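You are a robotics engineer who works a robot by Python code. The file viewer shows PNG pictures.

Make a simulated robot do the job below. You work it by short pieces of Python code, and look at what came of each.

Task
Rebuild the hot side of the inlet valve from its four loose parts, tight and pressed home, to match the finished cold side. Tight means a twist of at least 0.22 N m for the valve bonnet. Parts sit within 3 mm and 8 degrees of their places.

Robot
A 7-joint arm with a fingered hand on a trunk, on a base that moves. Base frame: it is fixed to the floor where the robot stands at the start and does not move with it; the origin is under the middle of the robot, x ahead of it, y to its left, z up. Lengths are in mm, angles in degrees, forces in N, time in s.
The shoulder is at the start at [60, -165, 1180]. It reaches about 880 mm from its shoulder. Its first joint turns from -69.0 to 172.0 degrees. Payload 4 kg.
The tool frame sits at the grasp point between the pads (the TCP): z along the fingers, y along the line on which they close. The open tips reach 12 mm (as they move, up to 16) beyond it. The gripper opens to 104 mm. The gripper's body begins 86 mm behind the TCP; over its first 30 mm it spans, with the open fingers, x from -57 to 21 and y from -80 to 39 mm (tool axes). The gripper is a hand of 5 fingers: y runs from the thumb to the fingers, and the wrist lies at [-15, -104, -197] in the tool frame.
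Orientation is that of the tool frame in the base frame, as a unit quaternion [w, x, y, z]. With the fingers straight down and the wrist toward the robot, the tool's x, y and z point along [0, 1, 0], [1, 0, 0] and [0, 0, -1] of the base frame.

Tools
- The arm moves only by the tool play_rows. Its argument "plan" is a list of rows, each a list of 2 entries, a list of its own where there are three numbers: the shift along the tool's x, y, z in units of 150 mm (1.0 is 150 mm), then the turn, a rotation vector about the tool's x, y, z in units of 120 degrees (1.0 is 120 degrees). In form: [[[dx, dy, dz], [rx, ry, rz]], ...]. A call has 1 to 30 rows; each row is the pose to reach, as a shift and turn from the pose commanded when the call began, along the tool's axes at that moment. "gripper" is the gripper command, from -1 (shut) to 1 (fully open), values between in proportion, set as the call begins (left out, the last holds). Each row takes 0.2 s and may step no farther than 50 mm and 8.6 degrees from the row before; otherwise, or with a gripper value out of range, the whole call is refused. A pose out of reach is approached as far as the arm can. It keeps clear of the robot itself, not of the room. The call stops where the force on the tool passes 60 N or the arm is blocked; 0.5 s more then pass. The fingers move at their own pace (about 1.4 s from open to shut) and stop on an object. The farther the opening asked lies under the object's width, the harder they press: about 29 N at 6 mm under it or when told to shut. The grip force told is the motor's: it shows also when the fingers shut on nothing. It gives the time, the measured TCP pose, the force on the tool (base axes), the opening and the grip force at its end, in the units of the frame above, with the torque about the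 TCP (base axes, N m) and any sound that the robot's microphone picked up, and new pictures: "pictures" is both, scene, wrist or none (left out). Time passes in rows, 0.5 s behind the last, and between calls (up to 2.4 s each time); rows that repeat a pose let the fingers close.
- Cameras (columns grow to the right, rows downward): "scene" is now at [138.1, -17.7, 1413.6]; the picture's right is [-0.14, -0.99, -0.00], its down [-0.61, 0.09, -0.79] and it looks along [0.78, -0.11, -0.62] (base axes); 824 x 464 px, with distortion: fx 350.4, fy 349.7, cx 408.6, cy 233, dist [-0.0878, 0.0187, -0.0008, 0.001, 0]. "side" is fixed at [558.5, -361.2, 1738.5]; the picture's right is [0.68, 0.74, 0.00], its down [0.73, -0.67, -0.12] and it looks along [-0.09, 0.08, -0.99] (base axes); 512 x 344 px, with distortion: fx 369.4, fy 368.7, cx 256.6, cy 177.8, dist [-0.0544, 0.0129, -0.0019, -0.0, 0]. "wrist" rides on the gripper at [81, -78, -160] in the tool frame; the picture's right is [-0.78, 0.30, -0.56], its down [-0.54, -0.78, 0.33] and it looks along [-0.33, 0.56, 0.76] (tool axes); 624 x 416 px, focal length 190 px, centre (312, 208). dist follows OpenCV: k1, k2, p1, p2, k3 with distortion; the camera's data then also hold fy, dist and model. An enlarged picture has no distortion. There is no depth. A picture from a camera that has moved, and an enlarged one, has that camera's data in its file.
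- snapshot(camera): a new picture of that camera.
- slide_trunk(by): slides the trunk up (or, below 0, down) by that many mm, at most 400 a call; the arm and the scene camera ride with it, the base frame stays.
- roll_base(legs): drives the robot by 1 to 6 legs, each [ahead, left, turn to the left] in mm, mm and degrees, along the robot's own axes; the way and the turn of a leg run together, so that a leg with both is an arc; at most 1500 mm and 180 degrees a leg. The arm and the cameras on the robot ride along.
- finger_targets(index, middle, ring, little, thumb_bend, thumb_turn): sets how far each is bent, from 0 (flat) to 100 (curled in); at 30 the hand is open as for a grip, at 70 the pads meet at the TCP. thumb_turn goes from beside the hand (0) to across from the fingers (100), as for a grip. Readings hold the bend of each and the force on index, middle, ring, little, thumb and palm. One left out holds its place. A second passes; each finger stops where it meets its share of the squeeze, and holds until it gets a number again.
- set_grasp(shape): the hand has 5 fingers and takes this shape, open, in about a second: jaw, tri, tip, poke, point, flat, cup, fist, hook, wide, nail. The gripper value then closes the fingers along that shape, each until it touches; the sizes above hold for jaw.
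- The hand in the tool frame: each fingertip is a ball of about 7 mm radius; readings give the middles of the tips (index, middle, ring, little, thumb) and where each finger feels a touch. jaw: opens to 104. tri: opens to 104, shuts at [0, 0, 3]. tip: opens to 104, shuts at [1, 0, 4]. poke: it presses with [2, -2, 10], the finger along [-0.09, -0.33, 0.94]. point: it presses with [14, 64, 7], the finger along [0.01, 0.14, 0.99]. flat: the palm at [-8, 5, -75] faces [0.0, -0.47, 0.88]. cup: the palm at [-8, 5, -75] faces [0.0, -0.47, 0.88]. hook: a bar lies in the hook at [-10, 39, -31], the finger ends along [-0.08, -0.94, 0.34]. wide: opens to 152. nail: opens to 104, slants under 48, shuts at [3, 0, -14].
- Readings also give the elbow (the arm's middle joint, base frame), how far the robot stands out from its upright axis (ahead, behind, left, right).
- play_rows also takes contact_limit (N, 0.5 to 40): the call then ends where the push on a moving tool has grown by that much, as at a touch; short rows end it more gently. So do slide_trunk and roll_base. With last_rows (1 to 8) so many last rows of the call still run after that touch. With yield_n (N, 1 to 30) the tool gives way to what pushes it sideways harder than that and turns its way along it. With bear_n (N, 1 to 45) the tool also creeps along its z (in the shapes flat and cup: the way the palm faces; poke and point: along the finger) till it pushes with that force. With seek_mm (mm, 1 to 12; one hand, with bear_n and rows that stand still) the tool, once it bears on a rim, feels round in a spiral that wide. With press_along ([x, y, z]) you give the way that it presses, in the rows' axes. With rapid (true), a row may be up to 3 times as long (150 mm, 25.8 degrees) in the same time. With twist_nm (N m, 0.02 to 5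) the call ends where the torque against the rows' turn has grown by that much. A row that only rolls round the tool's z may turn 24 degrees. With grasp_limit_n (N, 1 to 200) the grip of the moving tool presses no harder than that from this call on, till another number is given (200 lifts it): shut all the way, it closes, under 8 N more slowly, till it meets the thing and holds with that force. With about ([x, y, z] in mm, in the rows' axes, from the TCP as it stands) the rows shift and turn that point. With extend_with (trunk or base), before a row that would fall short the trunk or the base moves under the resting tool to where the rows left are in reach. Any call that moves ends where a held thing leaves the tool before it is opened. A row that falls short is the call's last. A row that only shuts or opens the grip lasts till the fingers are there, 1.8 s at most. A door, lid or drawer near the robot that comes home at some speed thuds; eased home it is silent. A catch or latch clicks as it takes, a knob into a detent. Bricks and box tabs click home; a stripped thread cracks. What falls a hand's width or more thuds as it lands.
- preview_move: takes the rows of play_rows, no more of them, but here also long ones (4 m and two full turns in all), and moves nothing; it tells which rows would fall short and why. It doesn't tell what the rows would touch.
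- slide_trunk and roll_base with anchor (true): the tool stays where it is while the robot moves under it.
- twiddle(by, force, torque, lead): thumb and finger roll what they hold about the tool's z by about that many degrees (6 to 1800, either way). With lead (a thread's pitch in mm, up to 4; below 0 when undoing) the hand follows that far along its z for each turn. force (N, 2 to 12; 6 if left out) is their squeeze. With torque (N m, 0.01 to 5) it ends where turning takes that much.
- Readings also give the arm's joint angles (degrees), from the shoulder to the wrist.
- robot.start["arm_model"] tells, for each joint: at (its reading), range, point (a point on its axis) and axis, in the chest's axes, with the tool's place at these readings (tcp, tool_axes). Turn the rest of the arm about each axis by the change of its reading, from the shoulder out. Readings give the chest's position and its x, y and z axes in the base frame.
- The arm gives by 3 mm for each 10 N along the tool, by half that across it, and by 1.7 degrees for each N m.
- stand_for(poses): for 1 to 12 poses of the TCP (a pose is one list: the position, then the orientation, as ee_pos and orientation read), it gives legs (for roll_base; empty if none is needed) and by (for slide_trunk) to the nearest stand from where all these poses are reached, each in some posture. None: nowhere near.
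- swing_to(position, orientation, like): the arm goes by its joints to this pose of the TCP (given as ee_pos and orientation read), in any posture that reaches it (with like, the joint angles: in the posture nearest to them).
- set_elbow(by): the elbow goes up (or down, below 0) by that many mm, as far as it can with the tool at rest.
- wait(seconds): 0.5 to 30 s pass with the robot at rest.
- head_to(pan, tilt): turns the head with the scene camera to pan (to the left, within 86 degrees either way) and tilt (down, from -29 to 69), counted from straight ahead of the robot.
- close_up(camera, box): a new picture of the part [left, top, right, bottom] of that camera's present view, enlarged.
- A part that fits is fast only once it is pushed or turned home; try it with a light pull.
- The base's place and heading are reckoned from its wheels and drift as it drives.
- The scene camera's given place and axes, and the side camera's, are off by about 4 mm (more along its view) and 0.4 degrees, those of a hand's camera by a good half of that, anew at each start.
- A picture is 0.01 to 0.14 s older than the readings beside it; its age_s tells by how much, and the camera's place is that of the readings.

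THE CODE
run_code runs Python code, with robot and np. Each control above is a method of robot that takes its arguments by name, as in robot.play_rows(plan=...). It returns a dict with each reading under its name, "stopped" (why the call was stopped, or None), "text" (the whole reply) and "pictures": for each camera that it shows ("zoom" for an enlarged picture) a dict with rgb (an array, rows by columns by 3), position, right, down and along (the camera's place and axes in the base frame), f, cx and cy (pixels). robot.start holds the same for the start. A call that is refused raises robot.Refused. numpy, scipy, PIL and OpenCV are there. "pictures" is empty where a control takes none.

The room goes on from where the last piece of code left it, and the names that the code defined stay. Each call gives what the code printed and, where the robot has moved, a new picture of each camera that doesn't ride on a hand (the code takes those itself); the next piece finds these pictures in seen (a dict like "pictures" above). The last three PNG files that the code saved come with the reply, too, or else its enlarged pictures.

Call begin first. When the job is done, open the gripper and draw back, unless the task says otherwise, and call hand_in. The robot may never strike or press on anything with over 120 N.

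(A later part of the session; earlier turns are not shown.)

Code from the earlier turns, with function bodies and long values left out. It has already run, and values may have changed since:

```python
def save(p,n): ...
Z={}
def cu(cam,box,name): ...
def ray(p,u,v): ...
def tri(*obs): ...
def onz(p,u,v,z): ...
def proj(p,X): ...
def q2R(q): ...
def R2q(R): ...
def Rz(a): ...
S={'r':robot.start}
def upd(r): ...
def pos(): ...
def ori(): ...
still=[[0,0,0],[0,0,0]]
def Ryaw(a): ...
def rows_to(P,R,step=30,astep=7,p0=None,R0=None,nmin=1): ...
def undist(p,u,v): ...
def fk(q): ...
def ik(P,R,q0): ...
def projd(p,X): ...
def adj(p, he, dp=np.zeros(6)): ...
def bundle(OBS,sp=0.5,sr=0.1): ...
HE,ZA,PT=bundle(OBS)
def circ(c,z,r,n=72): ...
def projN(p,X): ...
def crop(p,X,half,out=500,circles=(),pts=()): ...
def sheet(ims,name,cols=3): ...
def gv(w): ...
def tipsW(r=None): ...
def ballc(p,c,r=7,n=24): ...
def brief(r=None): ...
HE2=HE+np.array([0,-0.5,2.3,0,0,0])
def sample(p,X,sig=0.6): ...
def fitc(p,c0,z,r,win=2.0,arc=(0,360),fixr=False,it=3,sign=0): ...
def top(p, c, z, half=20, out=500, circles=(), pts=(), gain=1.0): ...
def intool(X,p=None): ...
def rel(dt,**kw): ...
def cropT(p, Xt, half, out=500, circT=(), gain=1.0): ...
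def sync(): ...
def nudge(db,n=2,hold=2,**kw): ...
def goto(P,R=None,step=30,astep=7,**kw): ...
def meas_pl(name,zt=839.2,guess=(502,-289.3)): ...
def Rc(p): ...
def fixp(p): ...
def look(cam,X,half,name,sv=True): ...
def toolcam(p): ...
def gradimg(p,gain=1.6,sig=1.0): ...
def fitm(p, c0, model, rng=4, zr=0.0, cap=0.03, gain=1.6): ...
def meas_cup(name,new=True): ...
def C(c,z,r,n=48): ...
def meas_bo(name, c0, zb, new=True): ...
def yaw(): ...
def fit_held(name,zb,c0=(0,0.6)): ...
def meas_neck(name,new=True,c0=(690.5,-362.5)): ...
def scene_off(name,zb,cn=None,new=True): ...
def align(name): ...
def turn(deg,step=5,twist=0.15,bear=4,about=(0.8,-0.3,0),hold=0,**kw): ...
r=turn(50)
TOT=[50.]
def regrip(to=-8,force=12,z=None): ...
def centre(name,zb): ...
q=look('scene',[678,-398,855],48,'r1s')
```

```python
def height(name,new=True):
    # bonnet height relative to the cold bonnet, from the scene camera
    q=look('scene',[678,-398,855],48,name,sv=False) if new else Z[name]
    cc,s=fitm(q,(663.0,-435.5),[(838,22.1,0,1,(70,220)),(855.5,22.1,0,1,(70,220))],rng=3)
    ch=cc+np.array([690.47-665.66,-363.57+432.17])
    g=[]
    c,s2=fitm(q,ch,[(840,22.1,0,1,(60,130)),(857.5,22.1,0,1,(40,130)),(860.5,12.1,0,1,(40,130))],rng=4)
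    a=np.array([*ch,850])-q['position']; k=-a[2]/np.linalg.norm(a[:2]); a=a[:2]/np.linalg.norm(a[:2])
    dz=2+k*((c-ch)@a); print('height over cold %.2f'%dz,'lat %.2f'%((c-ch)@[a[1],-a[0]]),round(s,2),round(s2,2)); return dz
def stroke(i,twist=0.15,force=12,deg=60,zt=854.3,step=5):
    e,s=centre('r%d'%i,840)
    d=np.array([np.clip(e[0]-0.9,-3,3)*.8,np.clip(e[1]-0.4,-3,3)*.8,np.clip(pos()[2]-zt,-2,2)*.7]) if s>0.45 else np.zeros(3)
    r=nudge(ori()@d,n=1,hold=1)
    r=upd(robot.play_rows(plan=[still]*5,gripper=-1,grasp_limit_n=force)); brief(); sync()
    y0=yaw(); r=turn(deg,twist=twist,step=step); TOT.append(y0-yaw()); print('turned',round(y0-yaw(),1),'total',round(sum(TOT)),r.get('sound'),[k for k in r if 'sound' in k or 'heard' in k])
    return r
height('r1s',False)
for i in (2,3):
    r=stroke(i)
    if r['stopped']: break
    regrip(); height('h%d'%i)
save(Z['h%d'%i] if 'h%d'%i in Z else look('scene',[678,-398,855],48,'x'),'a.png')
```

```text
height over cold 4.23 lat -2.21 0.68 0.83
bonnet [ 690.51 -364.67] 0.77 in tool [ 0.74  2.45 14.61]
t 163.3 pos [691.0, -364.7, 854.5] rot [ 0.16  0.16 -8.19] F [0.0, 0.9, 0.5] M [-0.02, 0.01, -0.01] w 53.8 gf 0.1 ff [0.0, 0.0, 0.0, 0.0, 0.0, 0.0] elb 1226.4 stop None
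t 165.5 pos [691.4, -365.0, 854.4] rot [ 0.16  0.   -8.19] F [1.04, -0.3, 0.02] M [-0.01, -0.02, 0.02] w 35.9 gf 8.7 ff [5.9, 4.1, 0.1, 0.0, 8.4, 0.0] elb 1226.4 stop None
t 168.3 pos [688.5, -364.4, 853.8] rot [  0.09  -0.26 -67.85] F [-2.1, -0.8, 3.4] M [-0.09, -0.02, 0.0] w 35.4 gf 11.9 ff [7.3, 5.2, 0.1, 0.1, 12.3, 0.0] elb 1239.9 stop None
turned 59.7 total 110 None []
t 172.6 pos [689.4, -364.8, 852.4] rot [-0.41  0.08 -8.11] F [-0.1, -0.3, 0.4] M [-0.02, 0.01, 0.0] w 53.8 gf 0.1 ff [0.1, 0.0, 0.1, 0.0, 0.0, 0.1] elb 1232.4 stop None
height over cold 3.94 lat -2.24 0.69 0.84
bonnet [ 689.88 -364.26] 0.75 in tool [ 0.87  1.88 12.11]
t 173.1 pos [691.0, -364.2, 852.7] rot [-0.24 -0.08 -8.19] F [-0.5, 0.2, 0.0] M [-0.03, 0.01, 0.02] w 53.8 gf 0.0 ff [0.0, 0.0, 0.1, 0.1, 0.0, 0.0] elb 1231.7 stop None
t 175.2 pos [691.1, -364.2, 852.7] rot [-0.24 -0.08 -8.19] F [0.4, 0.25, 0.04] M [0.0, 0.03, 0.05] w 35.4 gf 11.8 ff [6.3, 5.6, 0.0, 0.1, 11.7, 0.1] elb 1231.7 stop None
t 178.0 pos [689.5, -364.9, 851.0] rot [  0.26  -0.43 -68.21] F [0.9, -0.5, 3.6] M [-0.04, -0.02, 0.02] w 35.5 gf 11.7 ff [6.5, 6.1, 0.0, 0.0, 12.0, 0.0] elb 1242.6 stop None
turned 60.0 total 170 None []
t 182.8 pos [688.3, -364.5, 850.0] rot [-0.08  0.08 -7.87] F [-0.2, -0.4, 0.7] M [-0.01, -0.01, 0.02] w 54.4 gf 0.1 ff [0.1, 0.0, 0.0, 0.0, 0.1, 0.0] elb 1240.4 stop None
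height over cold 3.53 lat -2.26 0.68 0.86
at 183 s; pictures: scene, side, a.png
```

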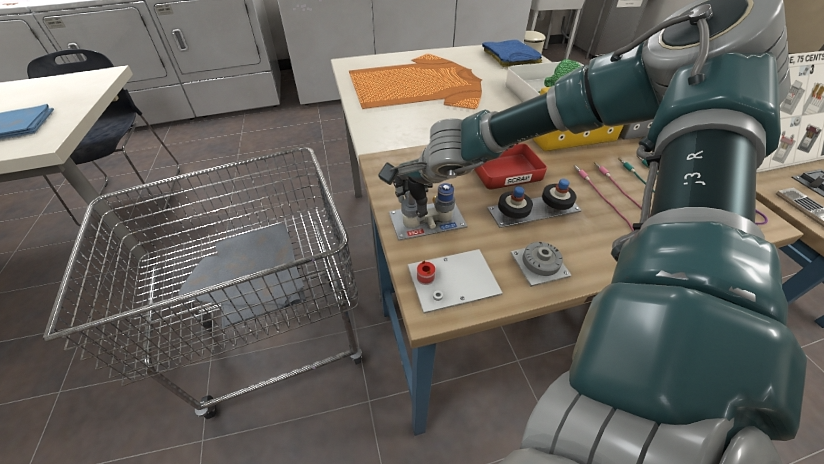

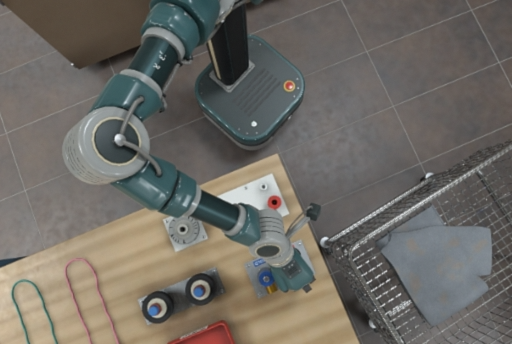

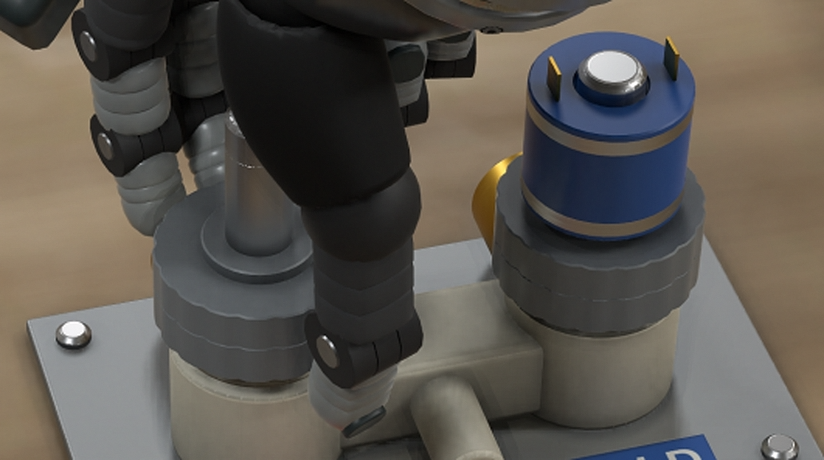

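```python
def stroke(i,twist=0.15,force=12,deg=60,zt=853.5,step=5):
    e,s=centre('r%d'%i,839)
    d=np.array([np.clip(e[0]-1.1,-3,3)*.8,np.clip(e[1]-0.3,-3,3)*.8,np.clip(pos()[2]-zt,-5,3)*.9]) if s>0.45 else np.zeros(3)
    goto(pos()+ori()@d,Ryaw(yaw()),hold=1,v=False)
    r=upd(robot.play_rows(plan=[still]*5,gripper=-1,grasp_limit_n=force)); brief(); sync()
    y0=yaw(); r=turn(deg,twist=twist,step=step); TOT.append(y0-yaw()); print('turned',round(y0-yaw(),1),'total',round(sum(TOT)),[l for l in r['text'].split('\n') if 'sound' in l or 'heard' in l or 'click' in l or 'crack' in l])
    return r
for i in range(4,9):
    r=stroke(i)
    if r['stopped']: print(r['text']); break
    regrip(); height('h%d'%i)
look('scene',[678,-398,855],48,'a')
```

```text
bonnet [ 690.5 -364.5] 0.68 in tool [-0.69  2.81 11.93]
t 185.2 pos [689.7, -366.5, 853.3] rot [-0.08  0.24 -7.87] F [0.77, -0.21, 0.26] M [0.0, -0.01, 0.01] w 35.7 gf 8.6 ff [5.8, 3.7, 0.1, 0.0, 8.0, 0.1] elb 1240.7 stop None
t 188.0 pos [688.2, -365.9, 852.0] rot [  0.17   0.   -67.85] F [-5.8, -0.4, 4.5] M [0.06, 0.02, 0.02] w 34.2 gf 11.8 ff [7.3, 5.3, 0.1, 0.1, 14.0, 0.0] elb 1247.5 stop None
turned 60.0 total 230 []
t 193.6 pos [689.3, -365.9, 850.6] rot [ 0.08  0.08 -8.19] F [0.7, 0.1, 0.4] M [0.0, 0.0, 0.01] w 54.5 gf 0.1 ff [0.1, 0.0, 0.0, 0.0, 0.0, 0.1] elb 1246.2 stop None
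height over cold 3.40 lat -2.25 0.69 0.86
bonnet [ 690.66 -363.55] 0.78 in tool [ 2.45  1.19 10.01]
t 196.4 pos [690.2, -364.8, 851.4] rot [ 0.08  0.08 -8.44] F [0.29, -0.01, -0.08] M [0.0, 0.0, -0.01] w 37.1 gf 8.3 ff [3.7, 4.1, 0.0, 0.1, 7.5, 0.0] elb 1245.3 stop None
t 199.3 pos [688.8, -364.9, 850.2] rot [ -0.09  -0.26 -67.74] F [-1.6, 0.9, 3.3] M [-0.01, 0.01, 0.02] w 35.9 gf 12.1 ff [6.0, 5.4, 0.0, 0.1, 12.4, 0.0] elb 1244.2 stop None
turned 59.3 total 289 []
t 204.6 pos [690.2, -364.0, 849.3] rot [-0.24 -0.24 -8.35] F [0.2, 0.3, -0.2] M [-0.01, -0.03, 0.01] w 54.1 gf 0.1 ff [0.0, 0.0, 0.0, 0.0, 0.0, 0.0] elb 1246.2 stop None
height over cold 3.02 lat -2.22 0.69 0.85
bonnet [ 690.59 -364.36] 0.73 in tool [ 0.54  0.75 10.68]
t 207.2 pos [691.1, -365.2, 853.7] rot [ 0.16  0.32 -8.44] F [0.2, -0.06, -0.02] M [-0.04, -0.02, 0.06] w 37.7 gf 8.5 ff [3.8, 2.9, 0.0, 0.0, 6.6, 0.0] elb 1251.0 stop None
t 210.0 pos [689.2, -365.3, 851.6] rot [  0.    -0.17 -68.21] F [-3.5, 0.0, 4.9] M [-0.02, -0.02, 0.08] w 36.9 gf 12.0 ff [5.4, 5.6, 0.1, 0.0, 11.1, 0.0] elb 1251.4 stop None
turned 59.8 total 349 []
t 215.4 pos [690.3, -364.0, 851.3] rot [ 0.08  0.24 -8.11] F [-0.4, -0.9, -0.4] M [-0.01, -0.02, 0.0] w 53.7 gf 0.0 ff [0.1, 0.1, 0.0, 0.0, 0.0, 0.0] elb 1252.4 stop None
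height over cold 2.73 lat -2.16 0.69 0.82
bonnet [ 690.31 -365.02] 0.71 in tool [ 0.73  0.07 11.84]
t 218.0 pos [690.6, -364.0, 851.8] rot [ 0.08  0.24 -8.19] F [0.16, -0.17, 0.02] M [0.01, -0.02, 0.01] w 37.2 gf 8.7 ff [4.4, 3.8, 0.0, 0.1, 7.6, 0.0] elb 1255.7 stop None
t 221.0 pos [689.8, -365.1, 850.8] rot [  0.09  -0.09 -67.99] F [-1.9, -1.2, 3.5] M [0.03, 0.06, 0.03] w 37.3 gf 12.3 ff [6.2, 5.4, 0.2, 0.1, 11.6, 0.0] elb 1253.4 stop None
turned 59.8 total 409 []
t 226.1 pos [689.9, -363.4, 847.8] rot [ 0.    0.   -7.87] F [-0.3, 0.2, 0.4] M [0.01, 0.01, 0.02] w 54.0 gf 0.0 ff [0.1, 0.0, 0.0, 0.1, 0.0, 0.0] elb 1248.7 stop None
height over cold 2.29 lat -2.14 0.7 0.85
bonnet [ 689.41 -365.12] 0.71 in tool [ 0.39  0.98 10.48]
t 228.6 pos [690.6, -365.3, 852.7] rot [ 0.08  0.08 -8.03] F [0.16, 0.02, 0.28] M [0.01, -0.01, -0.01] w 36.8 gf 8.4 ff [4.2, 3.6, 0.1, 0.1, 7.2, 0.0] elb 1252.5 stop None
t 231.4 pos [688.6, -363.9, 850.5] rot [  0.17  -0.34 -67.99] F [-1.3, 0.4, 4.3] M [-0.03, -0.01, 0.03] w 36.1 gf 12.0 ff [5.9, 5.2, 0.0, 0.1, 12.3, 0.0] elb 1253.9 stop None
turned 60.0 total 469 []
t 236.8 pos [689.9, -364.5, 850.4] rot [-0.08 -0.41 -8.28] F [-0.5, 0.1, 0.2] M [-0.02, 0.0, -0.01] w 54.0 gf 0.0 ff [0.0, 0.0, 0.1, 0.1, 0.0, 0.0] elb 1251.8 stop None
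height over cold 1.90 lat -2.11 0.68 0.84
at 237 s; pictures: scene, side, a.png
```

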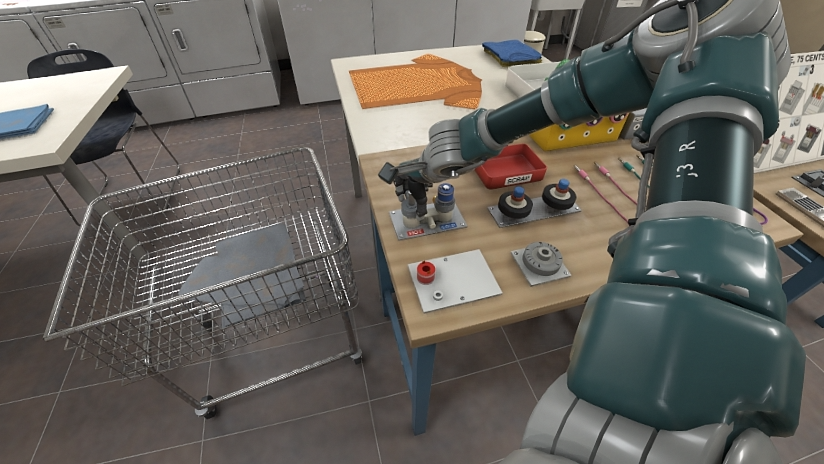

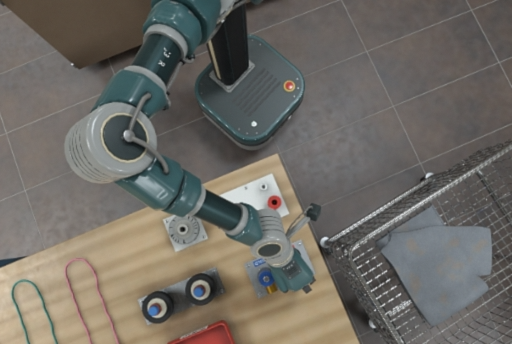

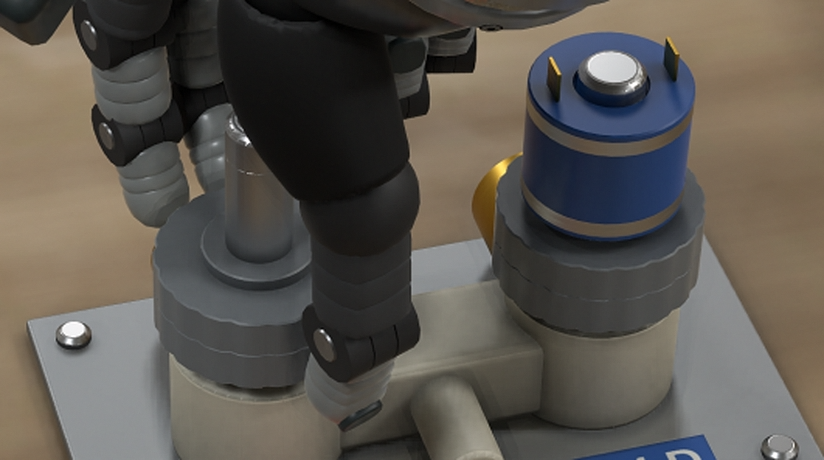

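```python
def stroke(i,twist=0.15,force=14,deg=57,zt=852.5,step=3):
    e,s=centre('r%d'%i,837.5)
    d=np.array([np.clip(e[0]-1.1,-3,3)*.8,np.clip(e[1]-0.3,-3,3)*.8,np.clip(pos()[2]-zt,-5,3)*.9]) if s>0.45 else np.zeros(3)
    goto(pos()+ori()@d,Ryaw(yaw()),hold=1,v=False)
    r=upd(robot.play_rows(plan=[still]*8,gripper=-1,grasp_limit_n=force)); brief(); sync()
    y0=yaw(); r=turn(deg,twist=twist,step=step,bear=3); TOT.append(y0-yaw()); print('turned',round(y0-yaw(),1),'total',round(sum(TOT)),r['joint angles'],[l for l in r['text'].split('\n') if 'sound' in l or 'heard' in l or 'click' in l or 'crack' in l])
    return r
for i in range(9,15):
    r=stroke(i)
    if r['stopped']: print(r['text']); break
    regrip(); height('h%d'%i)
look('scene',[678,-398,855],48,'a')
```

```text
bonnet [ 689.85 -363.58] 0.74 in tool [ 0.68  0.29 13.22]
t 239.9 pos [691.1, -365.6, 852.1] rot [ 0.32  0.   -8.28] F [0.58, -0.3, 0.24] M [-0.01, -0.07, 0.02] w 36.4 gf 9.7 ff [5.5, 4.9, 0.0, 0.0, 9.0, 0.1] elb 1255.3 stop None
t 244.1 pos [689.4, -364.2, 851.5] rot [  0.09  -0.09 -65.18] F [0.6, -0.7, 3.4] M [-0.03, -0.01, 0.04] w 35.5 gf 13.9 ff [8.6, 6.6, 0.1, 0.0, 13.4, 0.0] elb 1256.2 stop None
turned 56.9 total 525 [-53.5, 132.4, 19.5, 98.0, -108.7, 61.3, -58.3] []
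t 248.5 pos [689.0, -364.4, 850.2] rot [ 0.    0.16 -7.87] F [0.3, -0.5, 0.6] M [-0.05, 0.01, -0.02] w 53.6 gf 0.1 ff [0.0, 0.0, 0.0, 0.0, 0.0, 0.0] elb 1257.1 stop None
height over cold 1.72 lat -2.21 0.68 0.84
bonnet [ 689.93 -364.35] 0.73 in tool [ 0.78  1.55 11.61]
t 251.5 pos [688.4, -365.7, 853.4] rot [-0.08  0.08 -8.03] F [0.12, -0.12, 0.13] M [-0.04, -0.06, 0.02] w 37.4 gf 10.1 ff [5.0, 4.1, 0.0, 0.1, 9.0, 0.0] elb 1256.2 stop None
t 255.7 pos [689.0, -363.7, 851.7] rot [  0.     0.17 -64.93] F [-2.6, -0.3, 3.5] M [-0.08, -0.04, 0.05] w 35.4 gf 13.6 ff [7.5, 5.4, 0.1, 0.0, 13.1, 0.0] elb 1256.0 stop None
turned 56.9 total 582 [-53.4, 132.2, 19.6, 98.0, -108.6, 61.3, -58.8] []
t 259.9 pos [688.4, -364.9, 850.7] rot [ 0.    0.16 -8.03] F [-0.7, -0.8, 0.2] M [-0.03, 0.0, 0.02] w 55.0 gf 0.0 ff [0.1, 0.0, 0.1, 0.0, 0.0, 0.1] elb 1256.9 stop None
height over cold 1.19 lat -2.11 0.69 0.83
bonnet [ 689.65 -361.83] 0.7 in tool [ 0.5   1.6  12.49]
t 263.2 pos [690.2, -365.4, 852.4] rot [ 0.08  0.08 -8.28] F [0.5, 0.0, 0.09] M [0.0, -0.04, 0.0] w 34.8 gf 13.4 ff [6.8, 6.3, 0.0, 0.1, 12.3, 0.0] elb 1257.1 stop None
t 267.4 pos [689.2, -363.8, 851.1] rot [  0.17   0.   -65.18] F [-1.5, -0.7, 2.2] M [-0.05, -0.02, 0.05] w 35.7 gf 13.3 ff [7.7, 6.7, 0.0, 0.1, 14.3, 0.0] elb 1252.8 stop None
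turned 56.9 total 639 [-53.2, 132.4, 19.5, 97.9, -108.4, 61.3, -58.5] []
t 271.5 pos [690.8, -363.2, 850.8] rot [ 0.32  0.16 -7.87] F [0.3, 0.3, -0.3] M [-0.02, 0.03, -0.02] w 53.6 gf 0.0 ff [0.0, 0.0, 0.0, 0.1, 0.1, 0.0] elb 1259.9 stop None
height over cold 1.01 lat -2.14 0.68 0.83
bonnet [ 690.01 -365.31] 0.75 in tool [ 0.2   0.67 13.37]
t 274.6 pos [690.3, -365.8, 852.8] rot [ 0.24 -0.24 -7.87] F [0.08, -0.3, 0.13] M [0.0, -0.03, 0.03] w 35.0 gf 10.0 ff [5.3, 4.8, 0.0, 0.0, 9.1, 0.1] elb 1259.0 stop None
t 278.8 pos [689.2, -364.2, 850.7] rot [  0.    -0.34 -64.71] F [-1.9, 1.0, 2.8] M [-0.03, -0.01, 0.06] w 35.0 gf 14.1 ff [7.4, 6.6, 0.0, 0.0, 13.5, 0.0] elb 1254.1 stop None
turned 56.8 total 696 [-52.8, 132.3, 18.8, 98.5, -109.1, 60.8, -58.2] []
t 283.0 pos [689.9, -365.8, 851.2] rot [-0.32  0.   -8.35] F [0.2, 0.1, 0.9] M [-0.02, -0.01, -0.01] w 54.3 gf 0.0 ff [0.0, 0.1, 0.1, 0.0, 0.0, 0.0] elb 1261.3 stop None
height over cold 0.09 lat -1.57 0.68 0.82
bonnet [ 691.48 -363.55] 0.75 in tool [ 2.41  1.06 13.29]
t 286.2 pos [690.2, -365.5, 850.5] rot [ 0.24 -0.41 -7.87] F [0.33, 0.2, 0.13] M [-0.01, -0.03, 0.02] w 35.9 gf 14.3 ff [6.7, 7.1, 0.0, 0.0, 13.2, 0.0] elb 1262.7 stop None
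t 290.4 pos [689.1, -363.8, 850.0] rot [  0.26  -0.43 -65.18] F [0.9, -1.1, 3.1] M [-0.06, -0.03, 0.0] w 36.0 gf 14.1 ff [8.1, 7.1, 0.1, 0.0, 13.0, 0.1] elb 1254.3 stop None
turned 57.3 total 753 [-52.9, 132.8, 18.7, 98.4, -108.9, 60.6, -57.5] []
t 294.7 pos [690.1, -363.2, 849.9] rot [ 0.32 -0.32 -8.03] F [0.4, -0.3, 0.9] M [0.01, 0.0, 0.01] w 53.5 gf 0.0 ff [0.1, 0.0, 0.0, 0.0, 0.0, 0.1] elb 1263.4 stop None
height over cold 0.51 lat -2.24 0.68 0.81
bonnet [ 689.16 -362.44] 0.69 in tool [ 0.49  0.63 11.28]
t 298.0 pos [690.5, -363.6, 852.1] rot [ 0.    0.   -8.11] F [1.03, -0.35, 0.24] M [0.01, -0.07, -0.05] w 35.4 gf 13.6 ff [7.1, 7.8, 0.0, 0.0, 12.7, 0.1] elb 1267.1 stop None
t 302.2 pos [689.5, -363.3, 851.6] rot [ -0.09  -0.26 -64.82] F [1.9, -1.1, 2.2] M [-0.02, -0.07, 0.07] w 35.4 gf 14.1 ff [9.0, 7.0, 0.0, 0.0, 12.6, 0.0] elb 1261.0 stop None
turned 56.7 total 810 [-52.4, 133.7, 17.6, 98.4, -108.1, 60.0, -57.8] []
t 306.4 pos [689.3, -365.3, 851.1] rot [-0.32 -0.16 -7.87] F [-0.1, -0.3, -0.2] M [0.04, -0.03, 0.01] w 54.1 gf 0.0 ff [0.0, 0.1, 0.0, 0.1, 0.1, 0.1] elb 1266.4 stop None
height over cold 0.20 lat -2.18 0.68 0.81
at 306 s; pictures: scene, side, a.png
```

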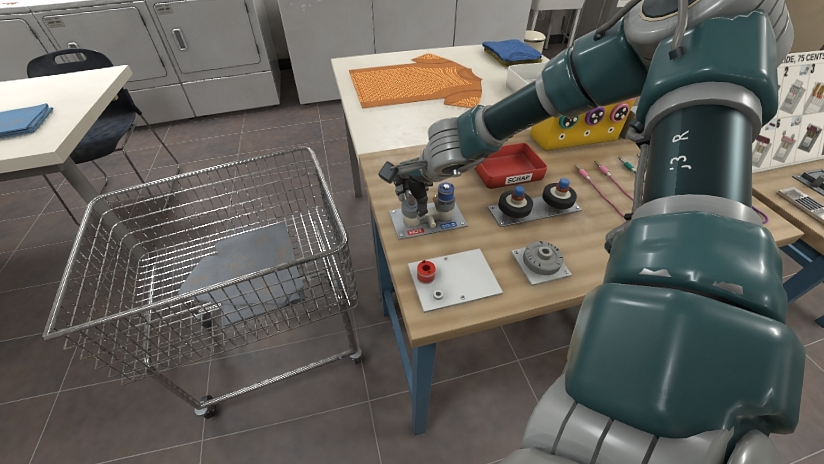

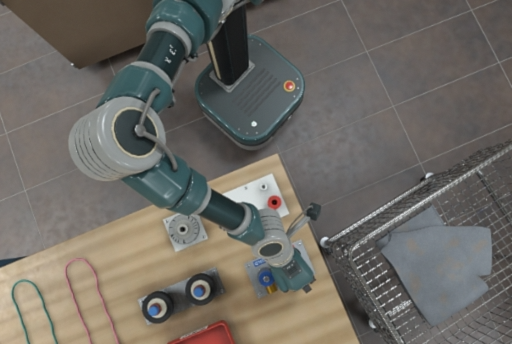

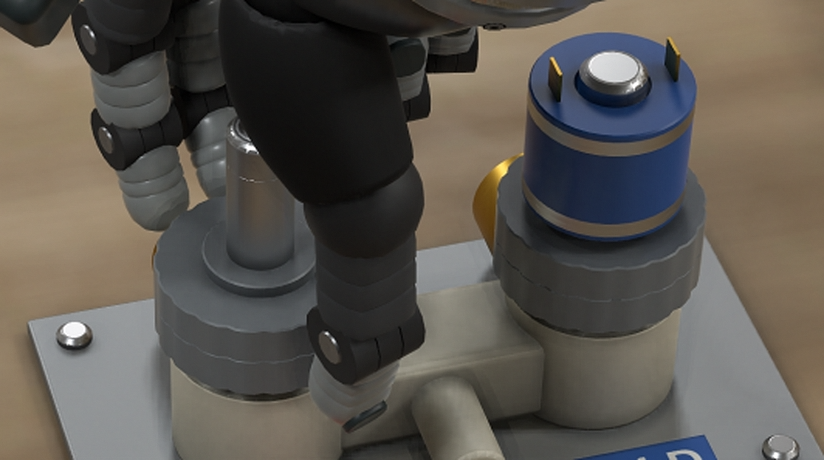

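```python
for i in range(15,19):
    r=stroke(i,force=16,zt=851.5)
    if r['stopped']: print(r['text']); break
    regrip(); height('h%d'%i)
look('scene',[678,-398,855],48,'a')
```

```text
bonnet [ 690.09 -363.66] 0.73 in tool [ 1.32  1.15 13.49]
t 309.7 pos [689.7, -364.7, 849.6] rot [-0.08  0.41 -8.44] F [0.77, -0.41, 0.02] M [-0.03, 0.04, 0.0] w 36.0 gf 15.8 ff [7.3, 8.0, 0.0, 0.1, 14.7, 0.1] elb 1266.5 stop None
t 313.9 pos [688.5, -363.0, 850.3] rot [ -0.09   0.09 -65.04] F [1.9, -1.6, 2.8] M [-0.03, -0.02, 0.02] w 35.0 gf 16.4 ff [10.0, 8.9, 0.1, 0.0, 15.3, 0.0] elb 1259.1 stop None
turned 56.6 total 867 [-52.5, 134.2, 17.2, 98.1, -107.2, 59.5, -57.7] []
t 318.8 pos [690.2, -364.1, 848.7] rot [-0.08  0.08 -7.7 ] F [1.0, 0.7, -1.0] M [-0.01, 0.0, 0.0] w 53.7 gf 0.2 ff [0.0, 0.1, 0.0, 0.0, 0.0, 0.1] elb 1269.1 stop None
height over cold -0.15 lat -2.29 0.68 0.81
bonnet [ 688.46 -362.68] 0.67 in tool [ 0.81  1.02 11.92]
t 321.6 pos [689.1, -362.1, 851.2] rot [-0.08  0.24 -7.87] F [1.47, -0.07, 0.05] M [-0.02, 0.0, 0.03] w 36.3 gf 15.6 ff [8.1, 7.1, 0.0, 0.0, 13.0, 0.1] elb 1269.3 stop None
t 325.8 pos [689.3, -361.6, 851.4] rot [  0.17   0.17 -64.71] F [5.4, -0.3, 3.5] M [-0.06, -0.07, 0.02] w 35.6 gf 15.8 ff [10.3, 7.4, 0.1, 0.0, 13.3, 0.1] elb 1261.5 stop None
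turned 56.8 total 924 [-52.0, 134.0, 17.0, 98.4, -107.5, 59.2, -57.9] []
t 331.1 pos [687.3, -361.7, 849.6] rot [ 0.08  0.24 -7.87] F [0.3, -0.8, 0.8] M [0.0, -0.01, -0.04] w 53.4 gf 0.1 ff [0.0, 0.0, 0.0, 0.0, 0.0, 0.0] elb 1270.5 stop None
height over cold -0.50 lat -2.27 0.67 0.82
bonnet [ 689.28 -363.45] 0.6 in tool [ 0.19  2.47 13.13]
t 334.4 pos [689.8, -363.2, 850.3] rot [ 0.    0.16 -8.03] F [0.83, -0.37, 0.14] M [-0.03, -0.05, 0.0] w 35.4 gf 16.2 ff [8.3, 7.1, 0.0, 0.0, 14.2, 0.0] elb 1270.8 stop None
t 338.6 pos [689.1, -363.9, 850.3] rot [  0.43  -0.26 -64.93] F [2.3, -1.5, 1.9] M [-0.04, -0.06, 0.04] w 35.2 gf 15.8 ff [9.7, 7.3, 0.0, 0.1, 14.2, 0.1] elb 1258.8 stop None
turned 56.9 total 980 [-52.4, 134.0, 17.3, 98.4, -107.8, 59.4, -57.3] []
t 342.7 pos [688.7, -362.4, 848.8] rot [ 0.    0.16 -7.95] F [0.1, 0.2, 0.2] M [-0.01, 0.0, 0.01] w 54.0 gf 0.0 ff [0.0, 0.0, 0.1, 0.0, 0.0, 0.1] elb 1272.0 stop None
height over cold -0.88 lat -2.07 0.68 0.85
bonnet [ 689.59 -362.58] 0.57 in tool [ 0.33  1.37 11.17]
t 345.8 pos [689.2, -363.1, 851.3] rot [ 0.    0.   -8.28] F [1.65, -0.39, 0.1] M [0.0, -0.01, 0.03] w 35.7 gf 16.0 ff [8.7, 7.9, 0.0, 0.1, 14.3, 0.0] elb 1273.0 stop None
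t 350.0 pos [689.6, -362.0, 850.7] rot [  0.51  -0.34 -64.82] F [3.9, -0.4, 2.2] M [-0.07, -0.02, 0.08] w 35.4 gf 15.7 ff [9.0, 7.9, 0.0, 0.0, 14.9, 0.1] elb 1261.7 stop None
turned 56.5 total 1037 [-52.3, 134.0, 17.1, 98.5, -108.1, 59.2, -57.1] []
t 354.2 pos [688.3, -363.5, 849.7] rot [ 0.    0.   -8.03] F [0.3, 0.0, -1.3] M [0.01, 0.0, -0.02] w 53.3 gf 0.0 ff [0.0, 0.1, 0.0, 0.0, 0.1, 0.0] elb 1271.9 stop None
height over cold -1.15 lat -2.12 0.67 0.83
at 354 s; pictures: scene, side, a.png
```

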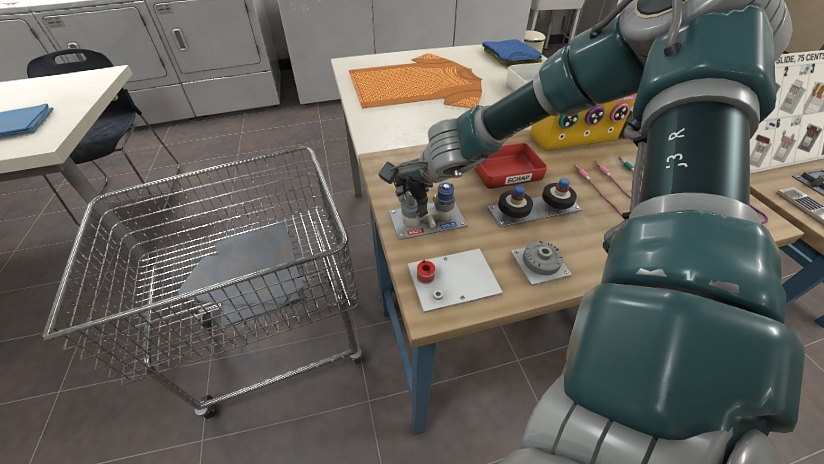

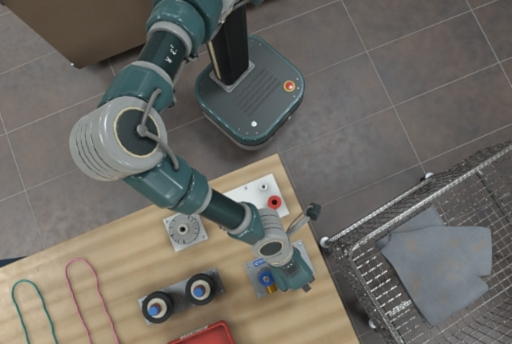

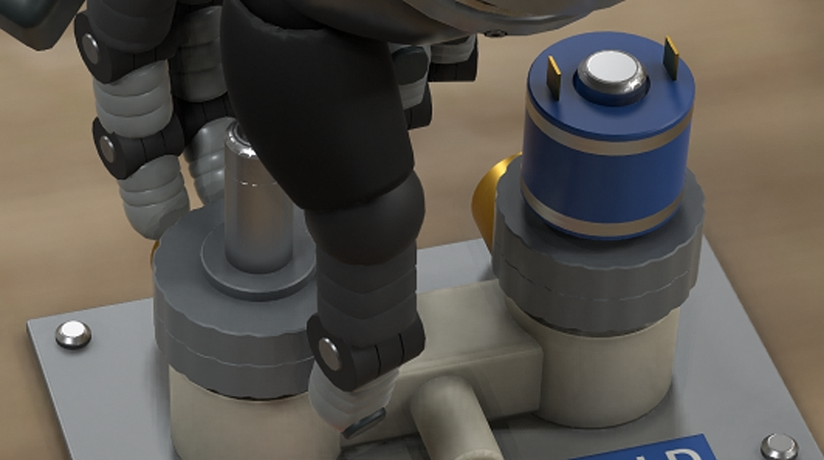

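```python
for i in range(19,22):
    r=stroke(i,force=18,zt=850.5,step=2.5)
    if r['stopped']: print(r['text']); break
    regrip(); height('h%d'%i)
look('scene',[678,-398,855],48,'a')
```

```text
bonnet [ 689.94 -363.68] 0.62 in tool [ 1.17  1.7  12.44]
t 357.4 pos [690.0, -362.7, 849.7] rot [ 0.08 -0.08 -8.11] F [0.75, -0.42, 0.27] M [-0.01, -0.07, 0.0] w 34.0 gf 18.3 ff [9.4, 8.9, 0.0, 0.0, 16.4, 0.0] elb 1270.5 stop None
t 360.9 pos [690.0, -361.8, 849.6] rot [  0.33  -0.49 -25.07] F [2.3, -1.9, 0.4] M [-0.01, -0.07, 0.11] w 33.9 gf 17.6 ff [10.4, 9.3, 0.0, 0.0, 14.9, 0.1] elb 1256.2 stop stopped in row 8: the torque grew by the amount asked; the commanded pose is now the measured one
turned 17.0 total 1054 [-43.2, 124.0, 8.5, 103.5, -124.4, 35.6, -85.9] []
t: 360.9
ee_pos: [690.0, -361.8, 849.6]
orientation: [0.001, 0.844, 0.537, 0.005]
wrist_force: [2.3, -1.9, 0.4]
moment: [-0.01, -0.07, 0.11]
width: 33.9
grasp_force: 17.6
shape: tri
bend: [56.0, 56.0, 100.0, 100.0, 55.0, 100.0]
finger forces: [10.4, 9.3, 0.0, 0.0, 14.9, 0.1]
fingertips: [[9.1, 24.2, 3.6], [-8.2, 25.1, 4.8], [-25.3, -4.2, -65.6], [-36.6, -6.0, -69.6], [-0.7, -26.2, 2.9]]
touch: [[7.7, 19.8, 5.4], [-6.8, 20.8, 4.1], -, -, [-0.8, -20.6, 2.7]]
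joint angles: [-43.2, 124.0, 8.5, 103.5, -124.4, 35.6, -85.9]
elbow: [359.0, -421.3, 1256.2]
joints allow a turn about the tool's z of: [100.0, -110.0]
trunk travel left (down, up): [-624.0, 286.0]
robot x, y, heading: [112.0, 5.0, 5.1]
stands out: [595.0, 240.0, 240.0, 526.0]
chest position: [117.2, 0.4, 1129.1]
chest axes: [[0.9962, 0.0874, -0.0023], [-0.0874, 0.9962, 0.004], [0.0027, -0.0038, 1.0]]
head pan, tilt: [-39.9, 46.0]
stopped in row 8: the torque grew by the amount asked; the commanded pose is now the measured one
at 361 s; pictures: scene, side, a.png
```

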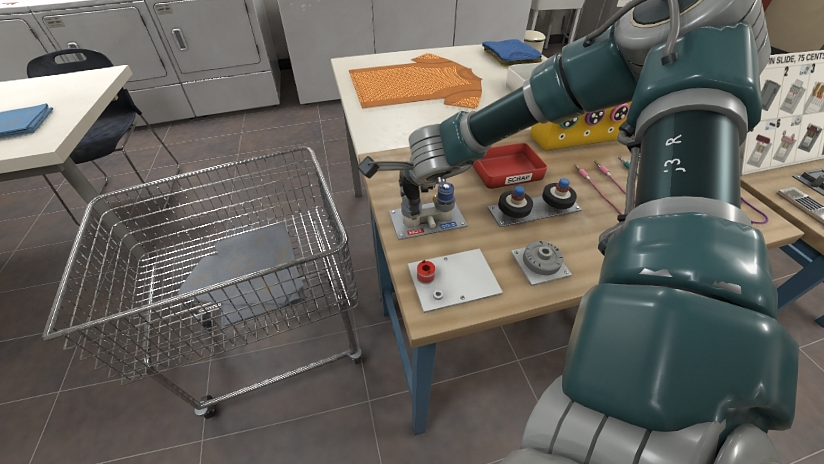

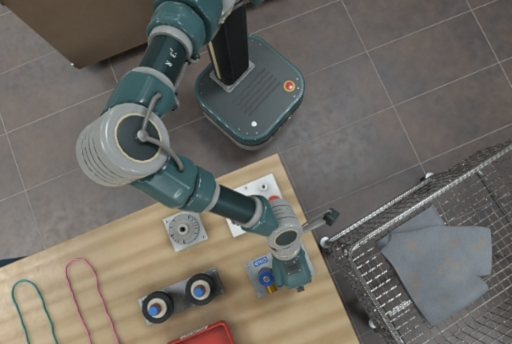

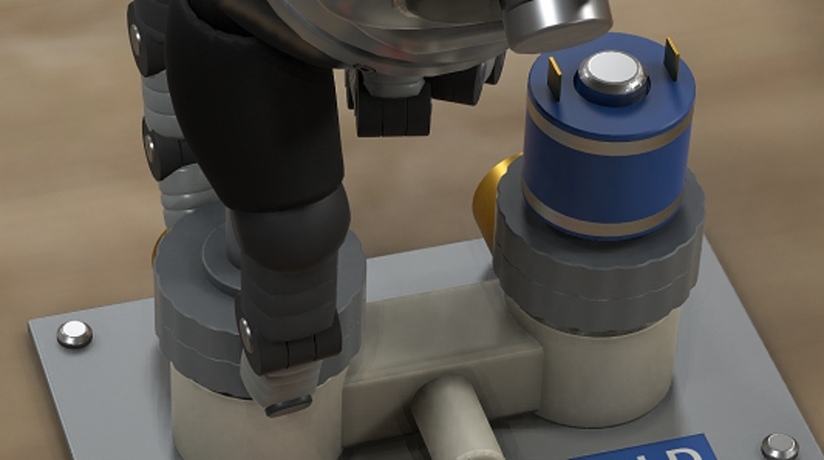

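```python
def Mz(n=4):
    m=[];f=[]
    for k in range(n):
        r=upd(robot.wait(seconds=0.5)); m.append(r['moment']); f.append(r['mean force'])
    return np.mean(m,0),np.mean(f,0)
r=upd(robot.play_rows(plan=[still]*4,gripper=-1,grasp_limit_n=25)); brief()
print(Mz())
for k in range(14):
    r=upd(robot.play_rows(plan=[[[0,0,0],[0,0,0.75/120]],[[0,0,0],[0,0,1.5/120]]],about=[0.5,-0.3,0],twist_nm=0.2))
    m,f=Mz(3); print(k,'yaw',round(yaw(),1),'M',m,'F',f,S['r']['finger forces'],r['stopped'],[l for l in r['text'].split('\n') if 'sound' in l or 'heard' in l or 'click' in l or 'crack' in l])
    if m[2]>0.30: break
sync()
```

```text
t 362.3 pos [688.6, -362.2, 849.7] rot [  0.33  -0.49 -25.07] F [1.74, -0.8, 0.11] M [-0.05, -0.04, 0.17] w 32.6 gf 24.6 ff [13.5, 11.3, 0.0, 0.1, 21.8, 0.0] elb 1255.3 stop None
(array([ 0.01, -0.  ,  0.09]), array([0.27, 2.42, 0.04]))
0 yaw -26.7 M [ 0.01 -0.03  0.07] F [ 1.12  3.74 -0.12] [12.2, 11.1, 0.0, 0.0, 23.4, 0.0] None []
1 yaw -27.9 M [-0.02 -0.02  0.13] F [0.91 3.87 0.06] [14.3, 11.9, 0.1, 0.0, 23.7, 0.0] None []
2 yaw -29.3 M [-0.02 -0.05  0.2 ] F [1.83 3.52 0.24] [14.8, 11.3, 0.0, 0.0, 22.4, 0.1] None []
3 yaw -30.9 M [ 0.   -0.02  0.21] F [ 1.26  3.54 -0.28] [14.5, 11.2, 0.0, 0.0, 22.5, 0.0] None []
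4 yaw -32.4 M [ 0.01 -0.03  0.16] F [-1.15  4.79  0.13] [12.2, 10.9, 0.0, 0.1, 24.1, 0.0] None []
5 yaw -33.8 M [-0.02 -0.04  0.23] F [-1.63  4.82  1.89] [12.3, 10.1, 0.0, 0.1, 23.6, 0.1] None []
6 yaw -35.2 M [-0.01 -0.02  0.21] F [0.14 3.46 0.3 ] [12.5, 10.8, 0.1, 0.0, 23.1, 0.0] None []
7 yaw -36.9 M [-0.05 -0.06  0.18] F [ 0.58  3.91 -0.07] [12.1, 11.7, 0.1, 0.1, 23.5, 0.0] None []
8 yaw -38.2 M [-0.03 -0.03  0.22] F [ 0.06  2.86 -0.17] [12.4, 12.3, 0.0, 0.0, 23.3, 0.0] None []
9 yaw -40.1 M [-0.02 -0.02  0.28] F [-1.1   1.86 -0.22] [12.0, 11.9, 0.1, 0.1, 22.9, 0.0] None []
10 yaw -41.3 M [-0.04 -0.06  0.3 ] F [ 2.28  1.35 -0.1 ] [13.8, 12.5, 0.0, 0.1, 22.1, 0.0] None []
11 yaw -42.6 M [-0.06 -0.04  0.29] F [2.   0.19 2.57] [14.3, 13.0, 0.0, 0.0, 22.3, 0.0] None []
12 yaw -44.1 M [-0.05 -0.06  0.34] F [2.89 0.63 0.5 ] [14.1, 12.8, 0.0, 0.0, 21.9, 0.1] None []
at 393 s; pictures: scene, side
```

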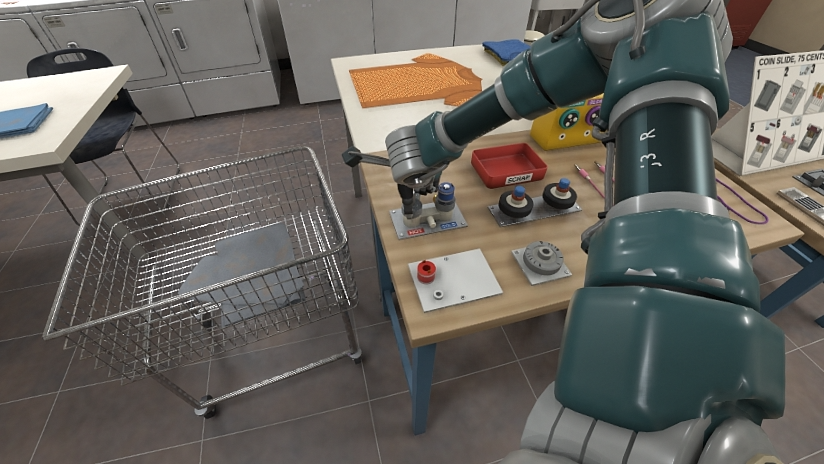

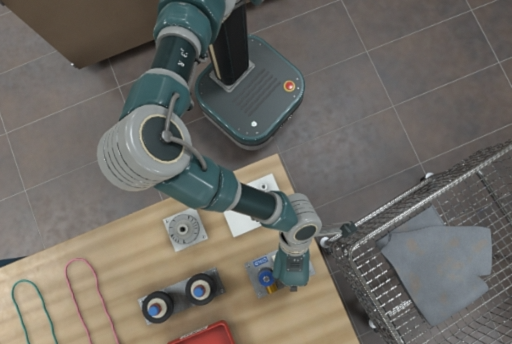

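```python
print(Mz(6))
r=upd(robot.play_rows(plan=[still]*5,gripper=gv(58))); brief(); sync()
print('zero',Mz(4))
rel([0,0,-25],step=6,contact_limit=4)
rel([0,0,-45],step=12,hold=2)
q=look('scene',[678,-398,865],48,'b1s')
q=look('wrist',[680,-390,865],55,'b1')
```

```text
(array([-0.05, -0.06,  0.33]), array([3.31, 0.73, 0.05]))
t 398.6 pos [691.1, -361.8, 850.7] rot [  0.66  -0.5  -43.59] F [-0.01, 0.15, 0.23] M [0.0, -0.02, -0.03] w 57.6 gf 0.0 ff [0.0, 0.0, 0.0, 0.0, 0.0, 0.0] elb 1259.1 stop None
zero (array([ 0.  , -0.01,  0.  ]), array([ 0.04,  0.1 , -0.08]))
t 402.2 pos [690.4, -363.0, 874.3] rot [  0.17  -0.33 -44.61] F [-0.2, 0.4, -0.2] M [0.01, -0.04, -0.01] w 57.6 gf 0.0 ff [0.0, 0.0, 0.1, 0.1, 0.1, 0.1] elb 1270.7 stop None
t 403.5 pos [691.7, -363.4, 917.9] rot [  0.17  -0.33 -44.61] F [0.02, 0.61, 0.39] M [-0.03, 0.0, -0.01] w 57.6 gf 0.0 ff [0.0, 0.0, 0.0, 0.1, 0.0, 0.0] elb 1291.4 stop None
at 404 s; pictures: scene, side, b1s.png, b1.png
```

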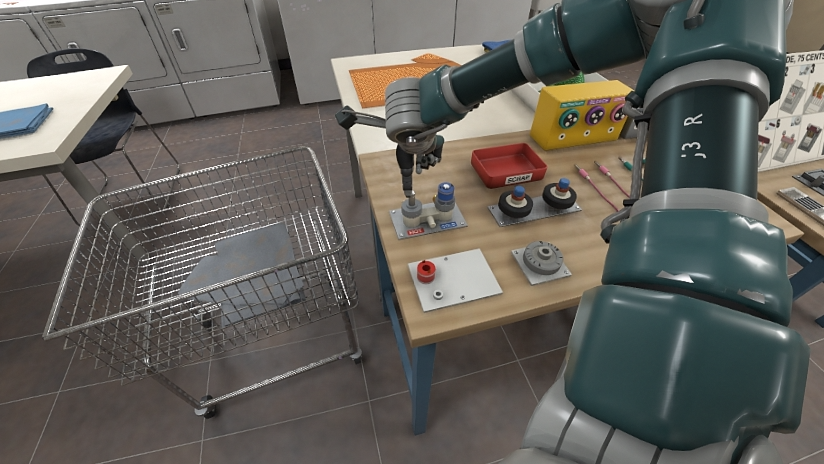

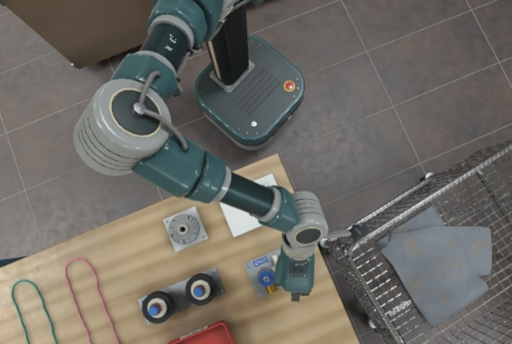

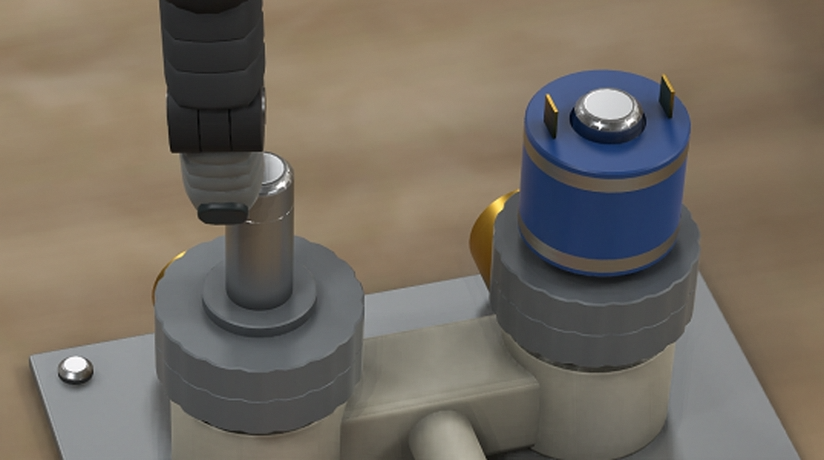

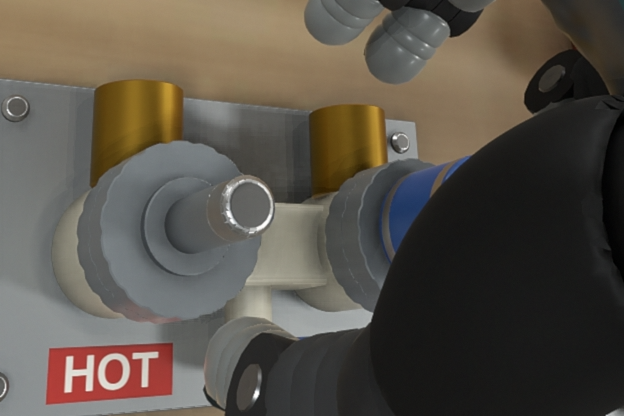

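```python
# tab directions from earlier hand-camera views (top edges)
A=tri((ZA['p1'],223.5,49),(ZA['p2'],92.5,184),(ZA['p3'],228,41.5),(ZA['p4'],212,293))
B=tri((ZA['p1'],183,122),(ZA['p2'],122,267),(ZA['p3'],188,94),(ZA['p4'],158,398))
print(A,B,np.degrees(np.arctan2(*(A[0]-B[0])[[1,0]])))
A2=tri((ZA['v1'],466,184),(ZA['v2'],403,110),(ZA['v4'],442,230),(ZA['v5'],421,147))
B2=tri((ZA['v1'],535,241),(ZA['v2'],492,119),(ZA['v4'],511,269),(ZA['v5'],479,101))
print(A2,B2,np.degrees(np.arctan2(*(A2[0]-B2[0])[[1,0]])))
goto([690,-363,935],Ryaw(-45))
goto([570,-310,915],Ryaw(-104),gripper=gv(50))
goto([550,-297.3,865],Ryaw(-104),step=15,hold=2)
print(S['r']['joint angles'],S['r']['elbow'])
q=look('wrist',[550,-297.3,828],32,'c1')
```

```text
(array([ 562.86, -300.7 ,  844.93]), [0.09, 0.32, 0.12, 0.24]) (array([ 538.56, -294.48,  844.52]), [0.2, 0.35, 0.19, 0.37]) -14.35268046914602
(array([ 669.58, -420.76,  896.86]), [0.33, 0.15, 0.19, 0.02]) (array([ 660.96, -443.94,  896.83]), [0.36, 0.16, 0.06, 0.39]) 69.59809673063329
t 404.2 pos [691.0, -363.7, 933.5] rot [ -0.25  -0.08 -46.31] F [-1.0, 0.4, 0.0] M [0.02, -0.01, -0.01] w 57.6 gf 0.1 ff [0.0, 0.0, 0.0, 0.0, 0.1, 0.1] elb 1299.3 stop None
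t 406.5 pos [570.1, -308.8, 914.1] rot [  -0.75   -0.56 -105.51] F [-0.4, -0.1, -0.7] M [-0.01, 0.03, 0.0] w 49.8 gf 0.1 ff [0.0, 0.0, 0.1, 0.1, 0.0, 0.0] elb 1295.7 stop None
t 407.8 pos [552.2, -296.6, 866.2] rot [  -0.28   -0.28 -105.17] F [-0.14, 0.13, -0.28] M [-0.01, 0.01, 0.0] w 49.8 gf 0.2 ff [0.0, 0.0, 0.0, 0.0, 0.0, 0.0] elb 1275.9 stop None
[-49.1, 135.1, 22.6, 116.5, -88.3, 83.5, -15.2] [403.1, -370.8, 1275.9]
at 408 s; pictures: scene, side, c1.png
```

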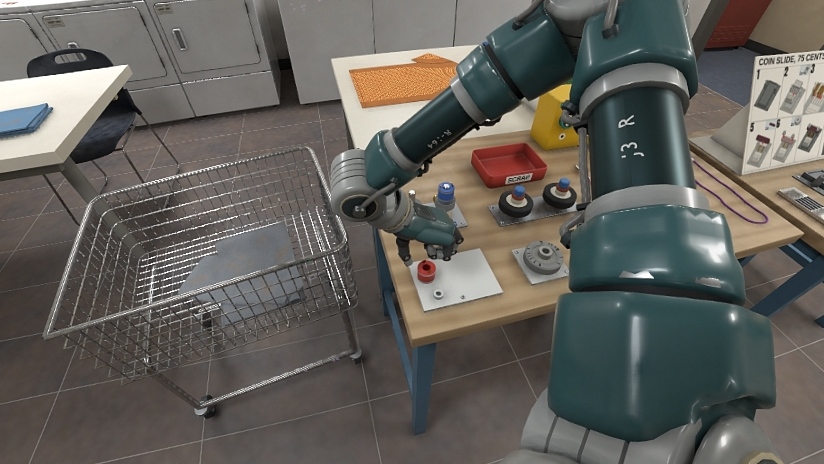

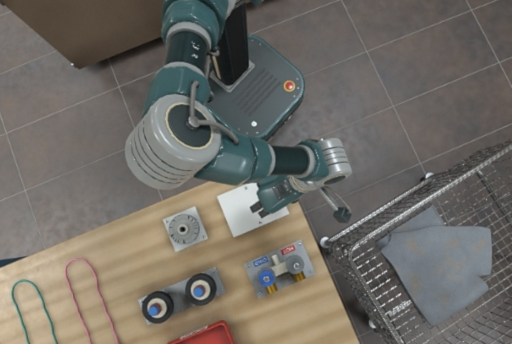

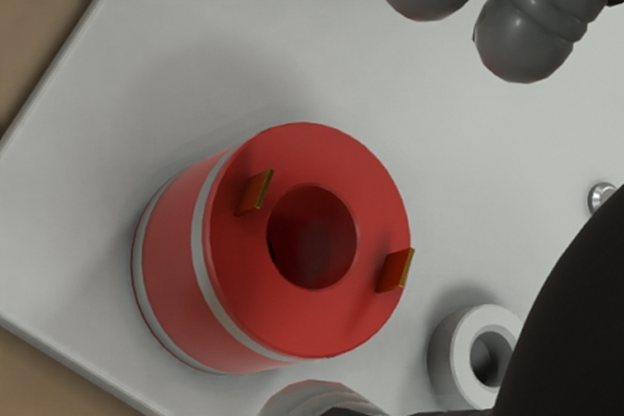

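```python
def redimg(p):
    q=dict(p); a=np.asarray(p['rgb'],float); v=np.clip(a[...,0]*0.9+0*(a[...,1]),0,255); q['rgb']=np.stack([v,a[...,1],a[...,1]],-1); return q
def meas_coil(name,zt=835.8,c0=(550,-297.3),new=True):
    q=look('wrist',[c0[0],c0[1],zt-10],32,name,sv=False) if new else Z[name]
    x=adj(q,HE2); y=yaw()
    M=[(zt,7.4,1,1),(zt-0.5,16.7,0,1,(y-90,y+60)),(zt-28.3,16.7,0,1,(y+90,y+190))]
    c,s=fitm(x,c0,M,rng=4); e=intool([*c,zt-28.8],x); print('coil',c,round(s,2),'bottom in tool',e)
    sheet([crop(x,[*c,zt-10],32,700,circles=[circ(c,m[0],m[1],48) for m in M])],name+'.png',1)
    return e
e=meas_coil('c1',new=False)
sync()
goto(pos()+ori()@np.array([e[0]-0.4,e[1]-0.6,18]),Ryaw(-104.35),step=6,hold=1)
rel([0,0,18],step=4,hold=2,contact_limit=3)
e=meas_coil('c2')
```

```text
coil [ 550.08 -295.56] 0.98 bottom in tool [-1.77  0.74 58.67]
t 409.0 pos [549.8, -295.5, 847.6] rot [  -0.28    0.09 -104.25] F [-1.0, 0.6, 0.4] M [0.01, -0.02, -0.02] w 49.8 gf 0.2 ff [0.1, 0.0, 0.0, 0.1, 0.0, 0.0] elb 1267.3 stop None
t 410.6 pos [549.1, -294.5, 828.1] rot [  -0.19   -0.   -104.25] F [0.21, 0.07, 0.15] M [-0.01, 0.01, 0.03] w 49.8 gf 0.0 ff [0.1, 0.0, 0.1, 0.1, 0.0, 0.0] elb 1259.1 stop None
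coil [ 549.99 -296.81] 0.84 bottom in tool [ 1.59  1.99 20.13]
at 411 s; pictures: scene, side, c1.png, c2.png
```

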